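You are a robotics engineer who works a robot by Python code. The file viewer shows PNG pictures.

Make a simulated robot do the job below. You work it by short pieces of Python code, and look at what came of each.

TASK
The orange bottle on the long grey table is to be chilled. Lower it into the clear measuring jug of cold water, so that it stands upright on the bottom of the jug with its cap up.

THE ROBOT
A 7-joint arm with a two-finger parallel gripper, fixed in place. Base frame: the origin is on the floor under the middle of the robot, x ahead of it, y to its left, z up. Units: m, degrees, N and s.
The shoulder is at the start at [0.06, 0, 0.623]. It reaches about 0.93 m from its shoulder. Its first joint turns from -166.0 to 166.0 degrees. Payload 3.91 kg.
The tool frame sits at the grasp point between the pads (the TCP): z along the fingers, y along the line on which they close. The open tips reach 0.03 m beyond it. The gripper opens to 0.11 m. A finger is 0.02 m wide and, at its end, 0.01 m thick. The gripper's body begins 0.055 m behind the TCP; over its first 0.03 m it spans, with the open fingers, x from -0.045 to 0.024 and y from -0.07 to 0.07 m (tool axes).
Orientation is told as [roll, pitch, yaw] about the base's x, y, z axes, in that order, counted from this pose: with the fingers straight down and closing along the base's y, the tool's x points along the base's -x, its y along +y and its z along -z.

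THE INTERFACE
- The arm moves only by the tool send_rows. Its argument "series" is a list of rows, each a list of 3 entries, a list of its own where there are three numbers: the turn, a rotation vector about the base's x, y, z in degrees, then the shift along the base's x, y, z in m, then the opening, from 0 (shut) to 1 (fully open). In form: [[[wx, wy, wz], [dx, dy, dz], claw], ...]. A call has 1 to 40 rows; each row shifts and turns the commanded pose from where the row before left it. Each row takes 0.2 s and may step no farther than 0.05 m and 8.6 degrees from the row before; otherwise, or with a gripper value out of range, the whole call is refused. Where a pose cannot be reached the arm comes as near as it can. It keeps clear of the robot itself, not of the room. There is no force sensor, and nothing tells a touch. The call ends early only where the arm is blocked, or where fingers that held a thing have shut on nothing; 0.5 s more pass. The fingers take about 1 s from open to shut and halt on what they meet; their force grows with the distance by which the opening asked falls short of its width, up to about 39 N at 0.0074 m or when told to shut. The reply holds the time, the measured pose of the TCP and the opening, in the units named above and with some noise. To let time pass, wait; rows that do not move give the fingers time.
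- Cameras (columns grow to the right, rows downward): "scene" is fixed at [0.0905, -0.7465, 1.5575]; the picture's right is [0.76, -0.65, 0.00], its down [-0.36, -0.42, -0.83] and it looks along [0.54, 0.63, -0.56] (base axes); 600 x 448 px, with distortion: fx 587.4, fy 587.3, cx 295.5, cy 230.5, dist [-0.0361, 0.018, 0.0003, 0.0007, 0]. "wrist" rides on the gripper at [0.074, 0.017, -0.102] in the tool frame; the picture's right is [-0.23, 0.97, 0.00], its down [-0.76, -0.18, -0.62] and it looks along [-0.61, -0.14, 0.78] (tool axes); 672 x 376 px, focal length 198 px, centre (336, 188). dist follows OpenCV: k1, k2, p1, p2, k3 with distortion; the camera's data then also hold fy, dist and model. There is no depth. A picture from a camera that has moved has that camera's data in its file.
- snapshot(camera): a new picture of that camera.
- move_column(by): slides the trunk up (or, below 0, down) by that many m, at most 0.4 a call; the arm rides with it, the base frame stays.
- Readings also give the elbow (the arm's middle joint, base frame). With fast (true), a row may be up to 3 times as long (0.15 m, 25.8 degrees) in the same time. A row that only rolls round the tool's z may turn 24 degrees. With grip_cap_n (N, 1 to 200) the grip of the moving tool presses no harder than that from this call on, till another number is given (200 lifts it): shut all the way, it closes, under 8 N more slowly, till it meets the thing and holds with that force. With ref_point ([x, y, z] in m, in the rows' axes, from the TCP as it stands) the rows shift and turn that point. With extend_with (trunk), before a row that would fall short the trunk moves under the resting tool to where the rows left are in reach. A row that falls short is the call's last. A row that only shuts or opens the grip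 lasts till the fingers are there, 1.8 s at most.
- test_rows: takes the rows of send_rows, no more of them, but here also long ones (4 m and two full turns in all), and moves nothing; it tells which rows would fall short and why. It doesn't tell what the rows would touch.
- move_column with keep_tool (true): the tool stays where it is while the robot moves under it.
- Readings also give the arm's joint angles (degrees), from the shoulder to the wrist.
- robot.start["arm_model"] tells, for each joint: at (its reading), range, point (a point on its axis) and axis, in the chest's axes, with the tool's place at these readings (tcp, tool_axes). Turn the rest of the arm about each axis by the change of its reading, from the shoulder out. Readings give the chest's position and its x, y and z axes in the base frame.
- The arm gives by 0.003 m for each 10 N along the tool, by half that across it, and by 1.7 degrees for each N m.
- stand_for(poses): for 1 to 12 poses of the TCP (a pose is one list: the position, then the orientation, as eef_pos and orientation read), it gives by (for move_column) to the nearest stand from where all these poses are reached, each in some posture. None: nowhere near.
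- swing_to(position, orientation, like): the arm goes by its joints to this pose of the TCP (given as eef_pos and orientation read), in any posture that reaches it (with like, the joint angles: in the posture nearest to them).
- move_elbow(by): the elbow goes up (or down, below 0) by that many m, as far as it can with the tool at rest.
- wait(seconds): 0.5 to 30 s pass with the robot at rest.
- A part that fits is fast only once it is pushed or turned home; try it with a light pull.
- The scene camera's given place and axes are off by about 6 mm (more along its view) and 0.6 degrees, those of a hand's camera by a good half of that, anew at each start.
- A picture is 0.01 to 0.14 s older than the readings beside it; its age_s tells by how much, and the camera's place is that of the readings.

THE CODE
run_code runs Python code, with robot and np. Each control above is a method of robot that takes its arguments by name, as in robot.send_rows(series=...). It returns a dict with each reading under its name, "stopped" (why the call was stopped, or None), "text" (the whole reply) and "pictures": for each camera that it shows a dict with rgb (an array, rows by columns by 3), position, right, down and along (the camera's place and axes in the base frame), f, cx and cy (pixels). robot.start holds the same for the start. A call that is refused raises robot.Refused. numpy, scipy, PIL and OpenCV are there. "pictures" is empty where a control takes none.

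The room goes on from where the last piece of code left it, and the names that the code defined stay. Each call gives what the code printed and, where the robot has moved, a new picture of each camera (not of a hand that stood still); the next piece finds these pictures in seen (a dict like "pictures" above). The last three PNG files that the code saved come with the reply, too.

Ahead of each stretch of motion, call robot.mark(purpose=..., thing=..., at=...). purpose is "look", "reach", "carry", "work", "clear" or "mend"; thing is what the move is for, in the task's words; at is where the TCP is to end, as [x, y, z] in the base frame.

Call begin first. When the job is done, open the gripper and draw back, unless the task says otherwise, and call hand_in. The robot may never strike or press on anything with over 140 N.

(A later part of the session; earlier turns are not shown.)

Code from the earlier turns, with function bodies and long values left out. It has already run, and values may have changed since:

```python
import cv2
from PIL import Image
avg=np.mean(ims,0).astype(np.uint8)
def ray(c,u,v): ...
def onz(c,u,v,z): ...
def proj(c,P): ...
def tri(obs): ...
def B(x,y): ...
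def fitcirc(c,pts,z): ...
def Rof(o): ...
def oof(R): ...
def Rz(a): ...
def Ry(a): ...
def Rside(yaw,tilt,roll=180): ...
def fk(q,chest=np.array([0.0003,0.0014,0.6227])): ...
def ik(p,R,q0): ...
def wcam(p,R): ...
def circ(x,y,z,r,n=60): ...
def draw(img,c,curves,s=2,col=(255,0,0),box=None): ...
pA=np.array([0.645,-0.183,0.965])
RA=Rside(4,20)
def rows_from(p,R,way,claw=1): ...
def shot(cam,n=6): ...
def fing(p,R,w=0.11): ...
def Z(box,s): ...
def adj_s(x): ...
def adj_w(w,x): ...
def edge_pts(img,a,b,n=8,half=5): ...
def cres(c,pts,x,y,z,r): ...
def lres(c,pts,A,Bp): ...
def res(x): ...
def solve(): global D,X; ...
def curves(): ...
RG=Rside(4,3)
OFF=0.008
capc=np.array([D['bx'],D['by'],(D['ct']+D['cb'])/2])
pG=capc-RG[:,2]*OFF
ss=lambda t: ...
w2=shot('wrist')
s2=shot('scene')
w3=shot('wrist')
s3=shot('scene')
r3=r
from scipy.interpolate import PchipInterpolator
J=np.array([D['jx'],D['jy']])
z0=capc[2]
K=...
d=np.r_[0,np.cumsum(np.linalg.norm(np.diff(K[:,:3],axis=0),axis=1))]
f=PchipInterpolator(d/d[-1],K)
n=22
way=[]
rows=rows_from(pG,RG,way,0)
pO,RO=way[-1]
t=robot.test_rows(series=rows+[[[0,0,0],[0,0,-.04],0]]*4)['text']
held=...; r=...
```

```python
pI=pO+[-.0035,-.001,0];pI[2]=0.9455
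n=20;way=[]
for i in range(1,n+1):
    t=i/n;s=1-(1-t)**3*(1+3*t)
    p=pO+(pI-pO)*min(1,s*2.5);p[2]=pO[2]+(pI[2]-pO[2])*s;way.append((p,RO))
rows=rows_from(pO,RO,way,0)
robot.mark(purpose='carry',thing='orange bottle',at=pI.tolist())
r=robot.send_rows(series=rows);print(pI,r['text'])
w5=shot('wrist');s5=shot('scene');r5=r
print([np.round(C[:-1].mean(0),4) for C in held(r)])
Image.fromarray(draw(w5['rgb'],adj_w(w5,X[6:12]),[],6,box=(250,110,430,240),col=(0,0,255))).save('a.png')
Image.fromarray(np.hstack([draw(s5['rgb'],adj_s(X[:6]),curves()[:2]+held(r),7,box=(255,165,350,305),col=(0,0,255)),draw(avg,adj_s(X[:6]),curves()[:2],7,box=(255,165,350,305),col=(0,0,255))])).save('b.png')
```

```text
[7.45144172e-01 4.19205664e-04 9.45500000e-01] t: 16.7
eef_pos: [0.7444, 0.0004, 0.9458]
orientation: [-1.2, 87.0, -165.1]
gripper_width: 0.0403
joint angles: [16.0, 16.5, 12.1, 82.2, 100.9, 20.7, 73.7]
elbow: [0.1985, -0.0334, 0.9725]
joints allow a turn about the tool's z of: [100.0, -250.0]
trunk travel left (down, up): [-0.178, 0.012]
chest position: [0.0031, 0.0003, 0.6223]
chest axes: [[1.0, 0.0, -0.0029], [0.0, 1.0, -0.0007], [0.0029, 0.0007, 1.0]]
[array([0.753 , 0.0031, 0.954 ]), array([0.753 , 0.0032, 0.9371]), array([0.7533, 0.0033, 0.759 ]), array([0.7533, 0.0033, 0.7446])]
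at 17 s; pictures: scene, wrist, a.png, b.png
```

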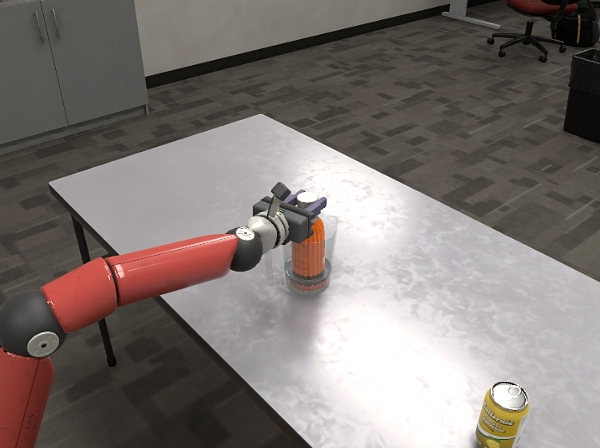

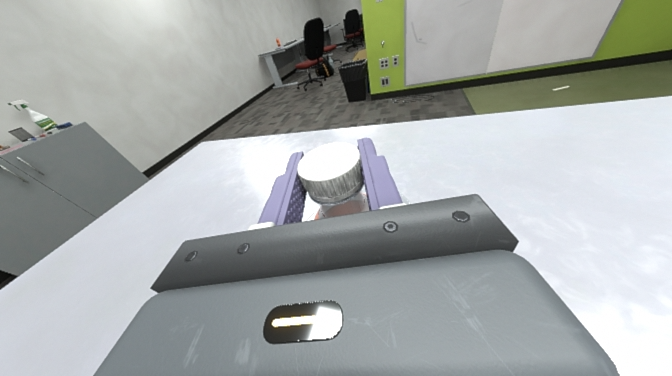

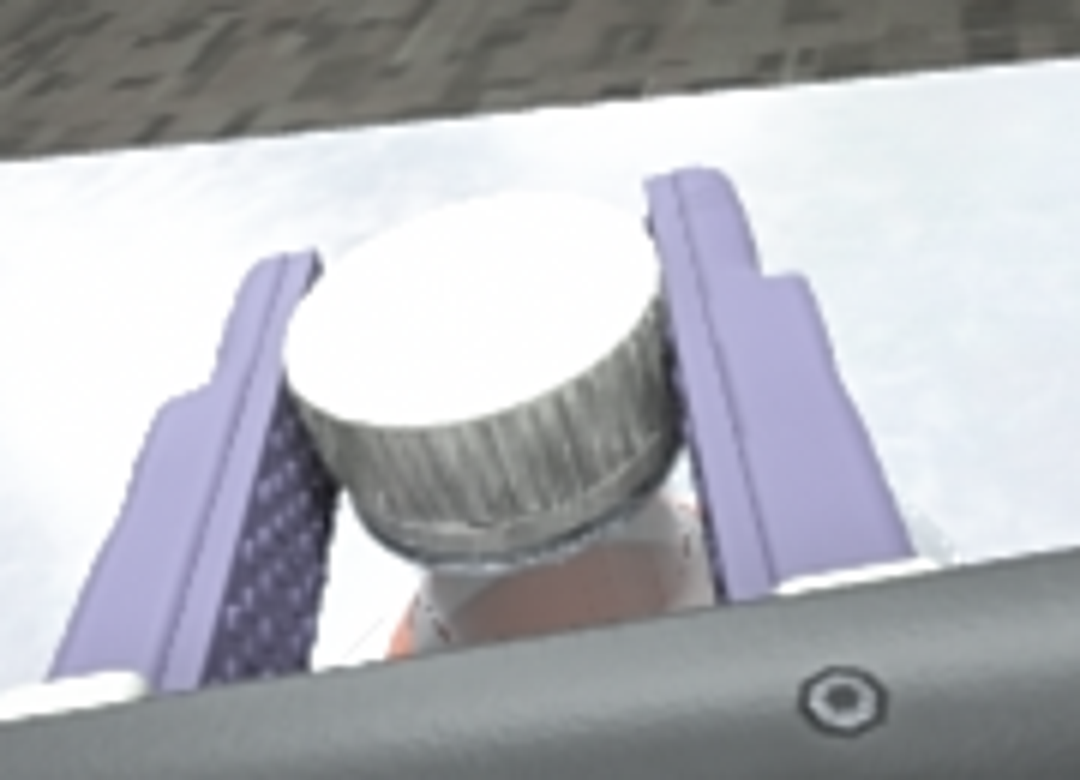

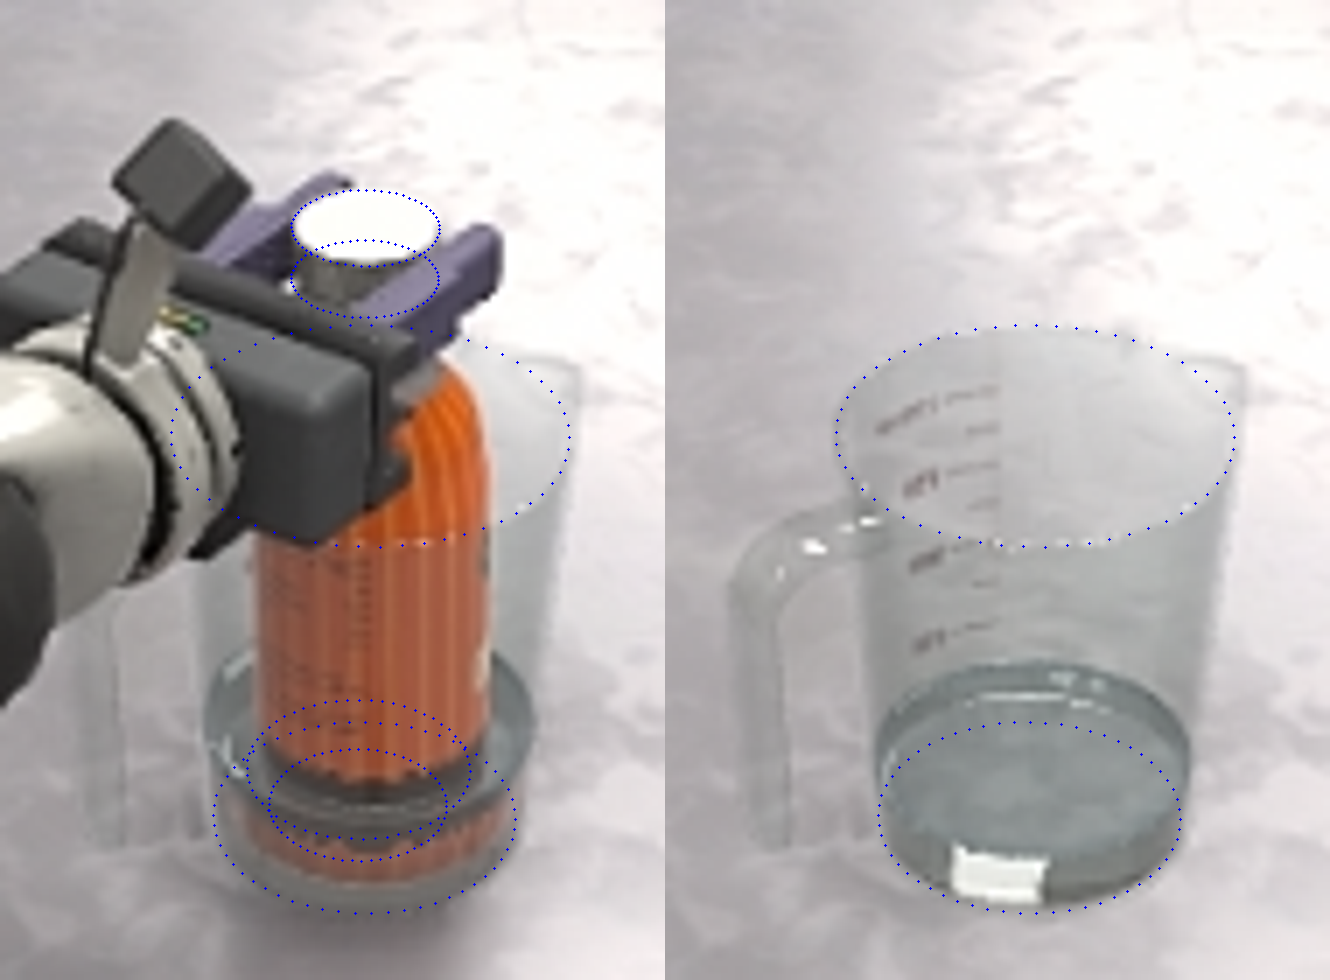

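```python
pF=pI+[0,0,-.0035]
robot.mark(purpose='carry',thing='orange bottle',at=pF.tolist())
r=robot.send_rows(series=[[[0,0,0],[0,0,-.002],0],[[0,0,0],[0,0,-.0015],0]]);print(pF,r['text'])
w6=shot('wrist');s6=shot('scene');r6=r
print(w6['position']-w5['position'])
Image.fromarray(np.hstack([draw(w['rgb'],w,[],6,box=(280,125,390,230)) for w in (w5,w6)])).save('a.png')
Image.fromarray(np.hstack([draw(s['rgb'],adj_s(X[:6]),curves()[:2]+held(r5),7,box=(255,165,350,305),col=(0,0,255)) for s in (s5,s6)])).save('b.png')
def shift(a,b,box):
    x0,y0,x1,y1=box;A=a[y0:y1,x0:x1].mean(2).astype(np.float32);Bq=b[y0:y1,x0:x1].mean(2).astype(np.float32)
    return cv2.findTransformECC(A,Bq,np.eye(2,3,dtype=np.float32),cv2.MOTION_TRANSLATION,(3,100,1e-6),None,1)[1][:,2]
print('cap scene',shift(s5['rgb'],s6['rgb'],(296,194,320,210)),'cap wrist',shift(w5['rgb'],w6['rgb'],(308,170,355,205)))
```

```text
[7.45144172e-01 4.19205664e-04 9.42000000e-01] t: 17.3
eef_pos: [0.7452, 0.0011, 0.9443]
orientation: [-0.1, 87.2, -164.0]
gripper_width: 0.04
joint angles: [16.0, 16.5, 12.2, 82.7, 102.5, 20.7, 72.0]
elbow: [0.1989, -0.0323, 0.9721]
joints allow a turn about the tool's z of: [100.0, -250.0]
trunk travel left (down, up): [-0.178, 0.012]
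chest position: [0.0012, 0.0, 0.6228]
chest axes: [[1.0, 0.0, -0.0024], [0.0, 1.0, -0.0007], [0.0024, 0.0007, 1.0]]
[-0.0002  0.0014 -0.0015]
cap scene [-0.39402345  0.8315391 ] cap wrist [ 0.04850413 -0.04586814]
at 17 s; pictures: scene, wrist, a.png, b.png
```

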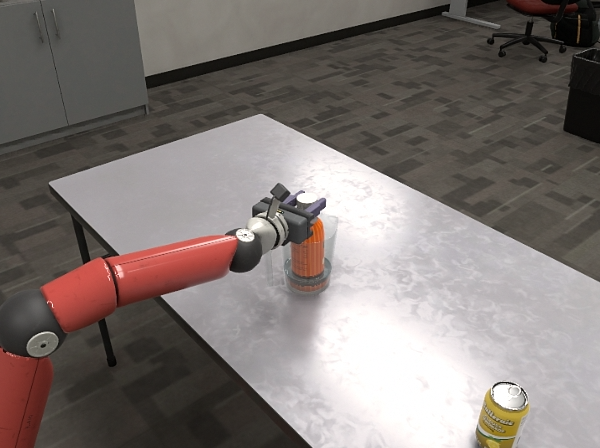

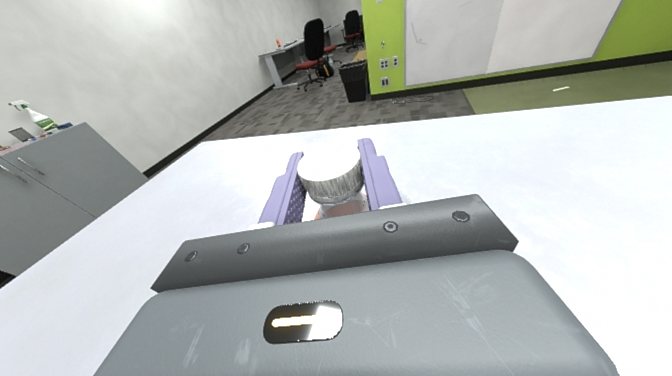

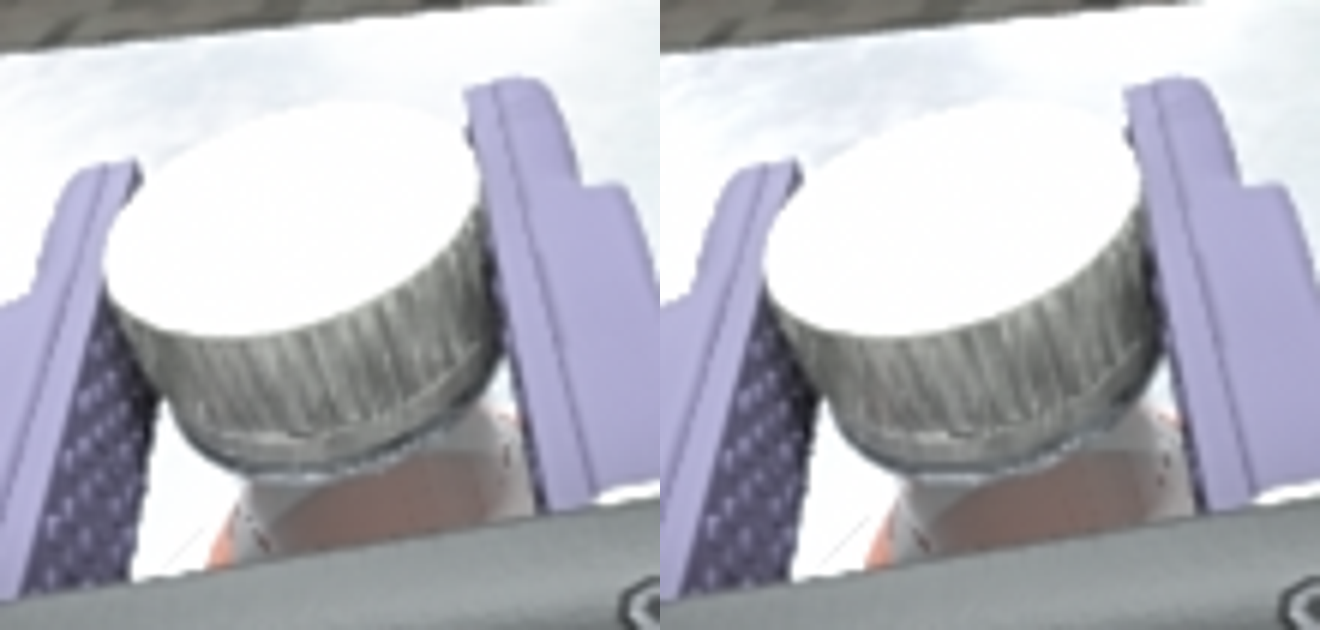

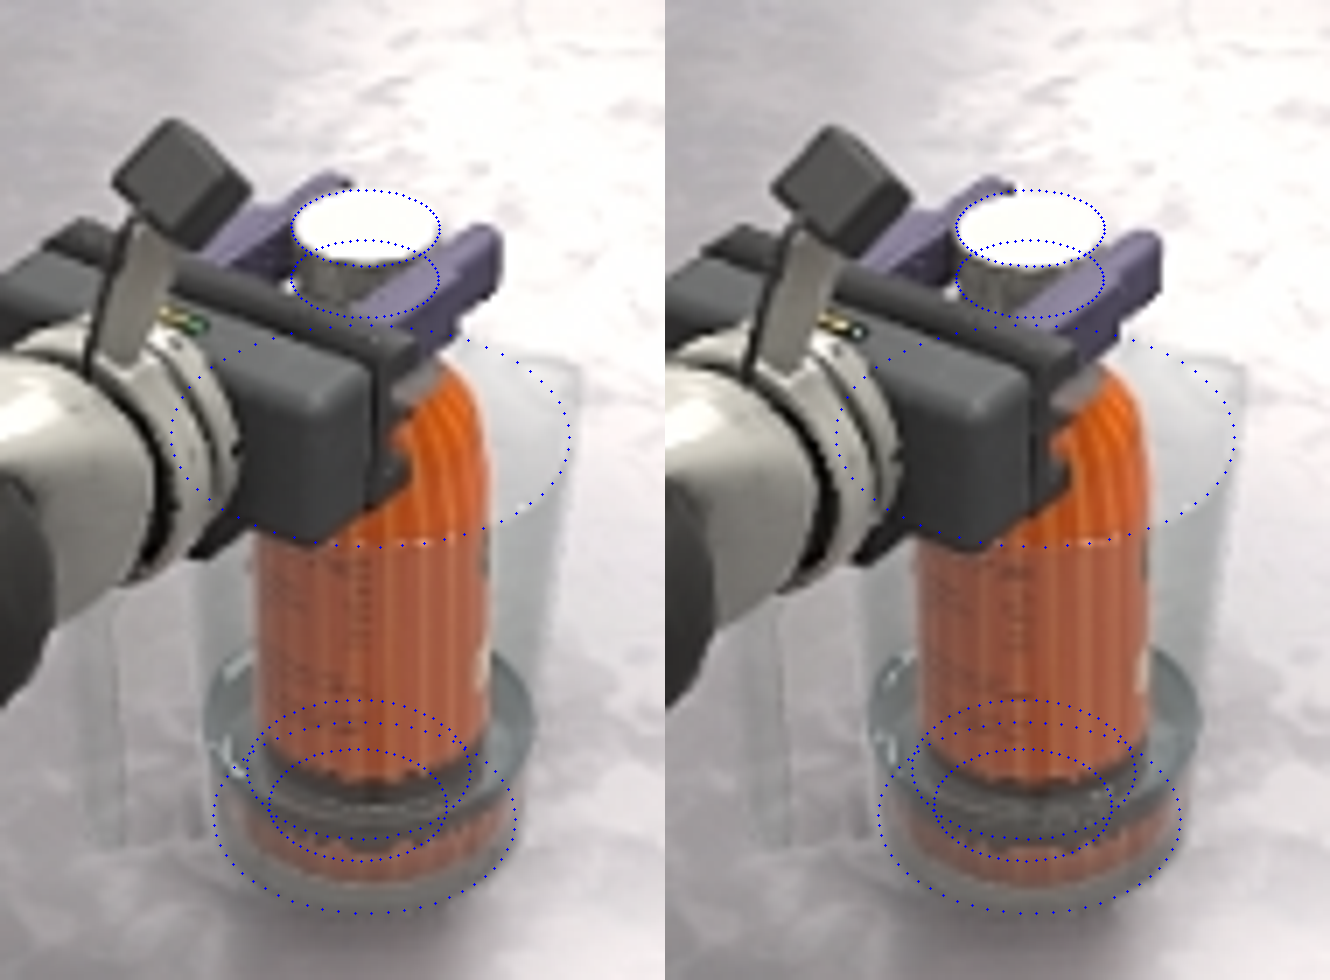

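```python
pE=pF-RO[:,2]*0.135+[0,0,0.045]
robot.mark(purpose='clear',thing='orange bottle',at=pE.tolist())
n=9
way=[(pF+(pE-pF)*ss(i/n),RO) for i in range(1,n+1)]
rows=[[[0,0,0],[0,0,0],0.7]]+rows_from(pF,RO,way,1)
print(robot.test_rows(series=rows)['text'])
r=robot.send_rows(series=rows);print(r['text'])
w7=shot('wrist');s7=shot('scene')
Image.fromarray(draw(w7['rgb'],w7,[],5,box=(230,80,450,240))).save('a.png')
Image.fromarray(draw(s7['rgb'],adj_s(X[:6]),curves()[:2]+held(r6),7,box=(245,165,360,305),col=(0,0,255))).save('b.png')
```

```text
every row is in reach
t: 20.3
eef_pos: [0.6171, -0.0374, 0.9939]
orientation: [0.8, 87.1, -163.0]
gripper_width: 0.1098
joint angles: [22.5, -2.4, 7.4, 97.5, 93.1, 31.3, 84.9]
elbow: [0.0829, -0.0043, 0.9982]
joints allow a turn about the tool's z of: [80.0, -250.0]
trunk travel left (down, up): [-0.178, 0.012]
chest position: [0.0014, 0.0003, 0.6228]
chest axes: [[1.0, 0.0, -0.0012], [0.0, 1.0, -0.0008], [0.0012, 0.0008, 1.0]]
at 20 s; pictures: scene, wrist, a.png, b.png
```

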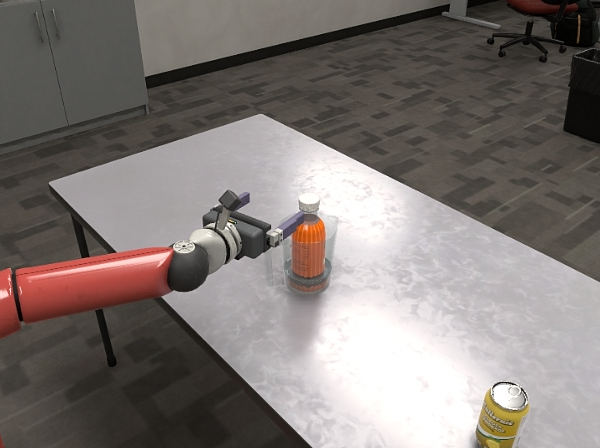

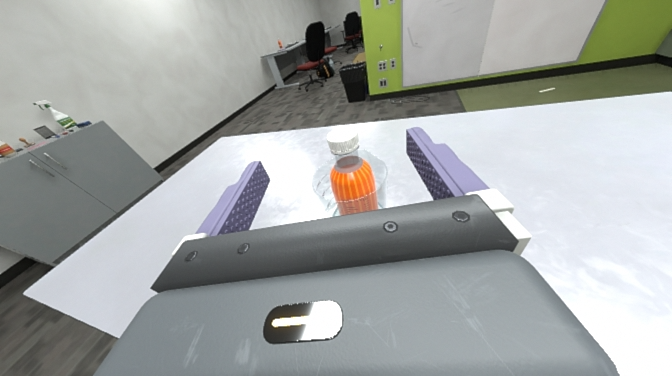

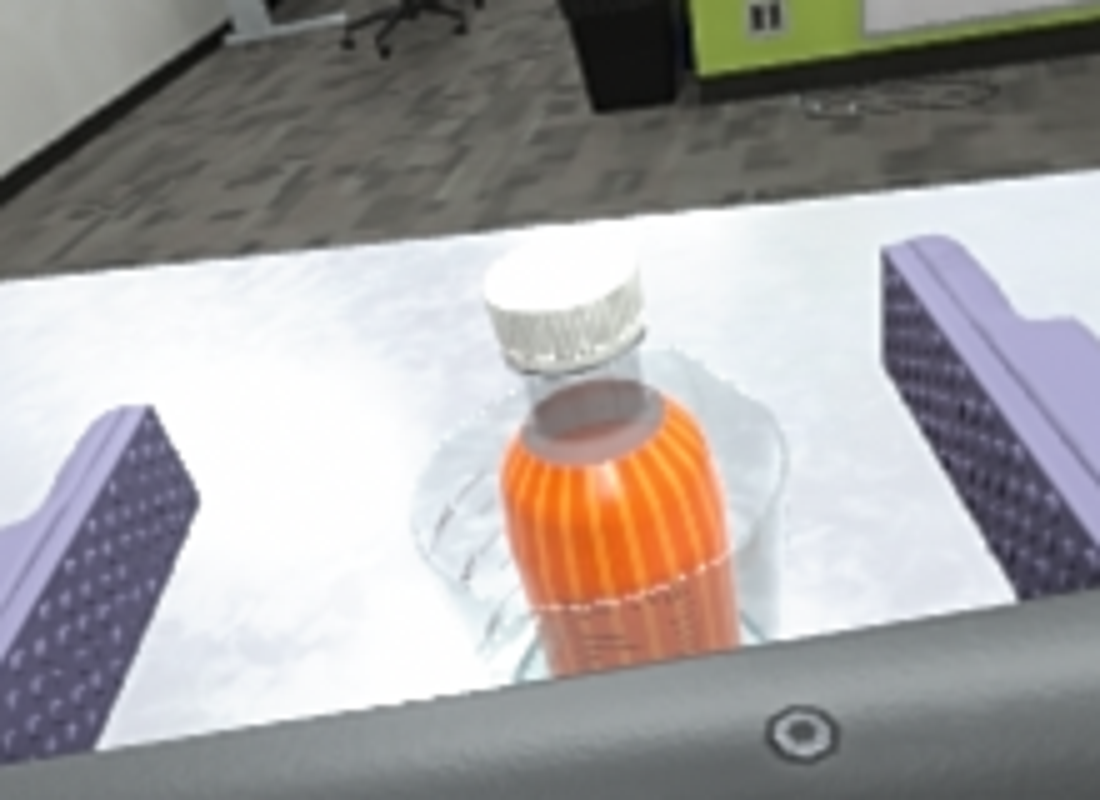

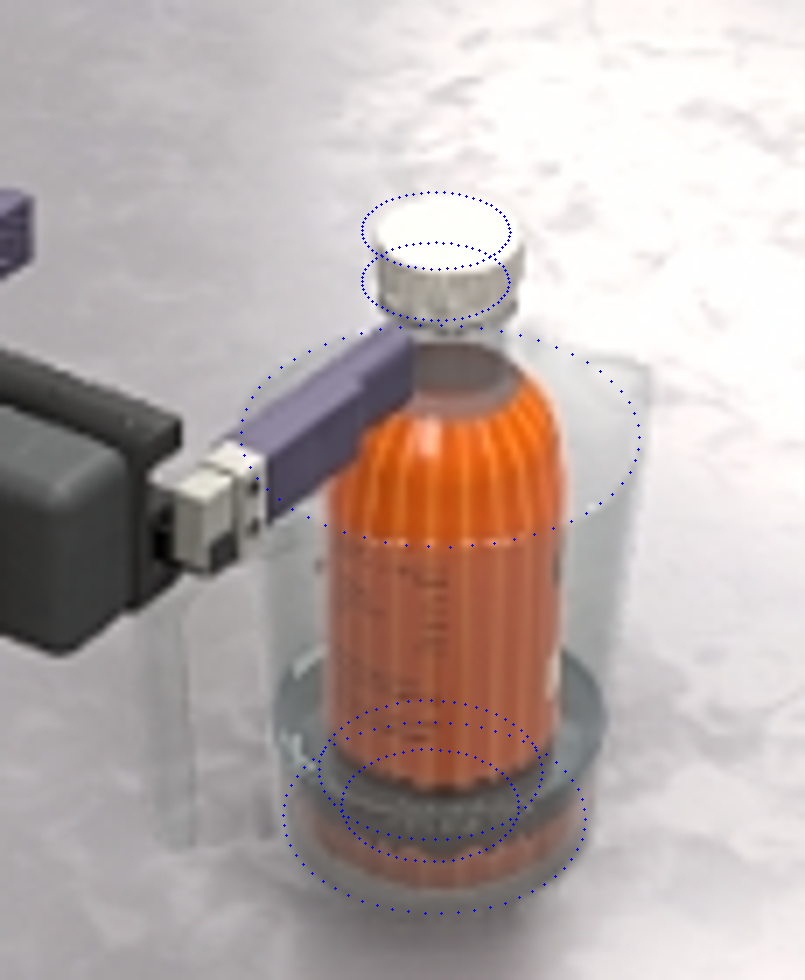

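Request:
hand_in()

```text
Handed in.
```

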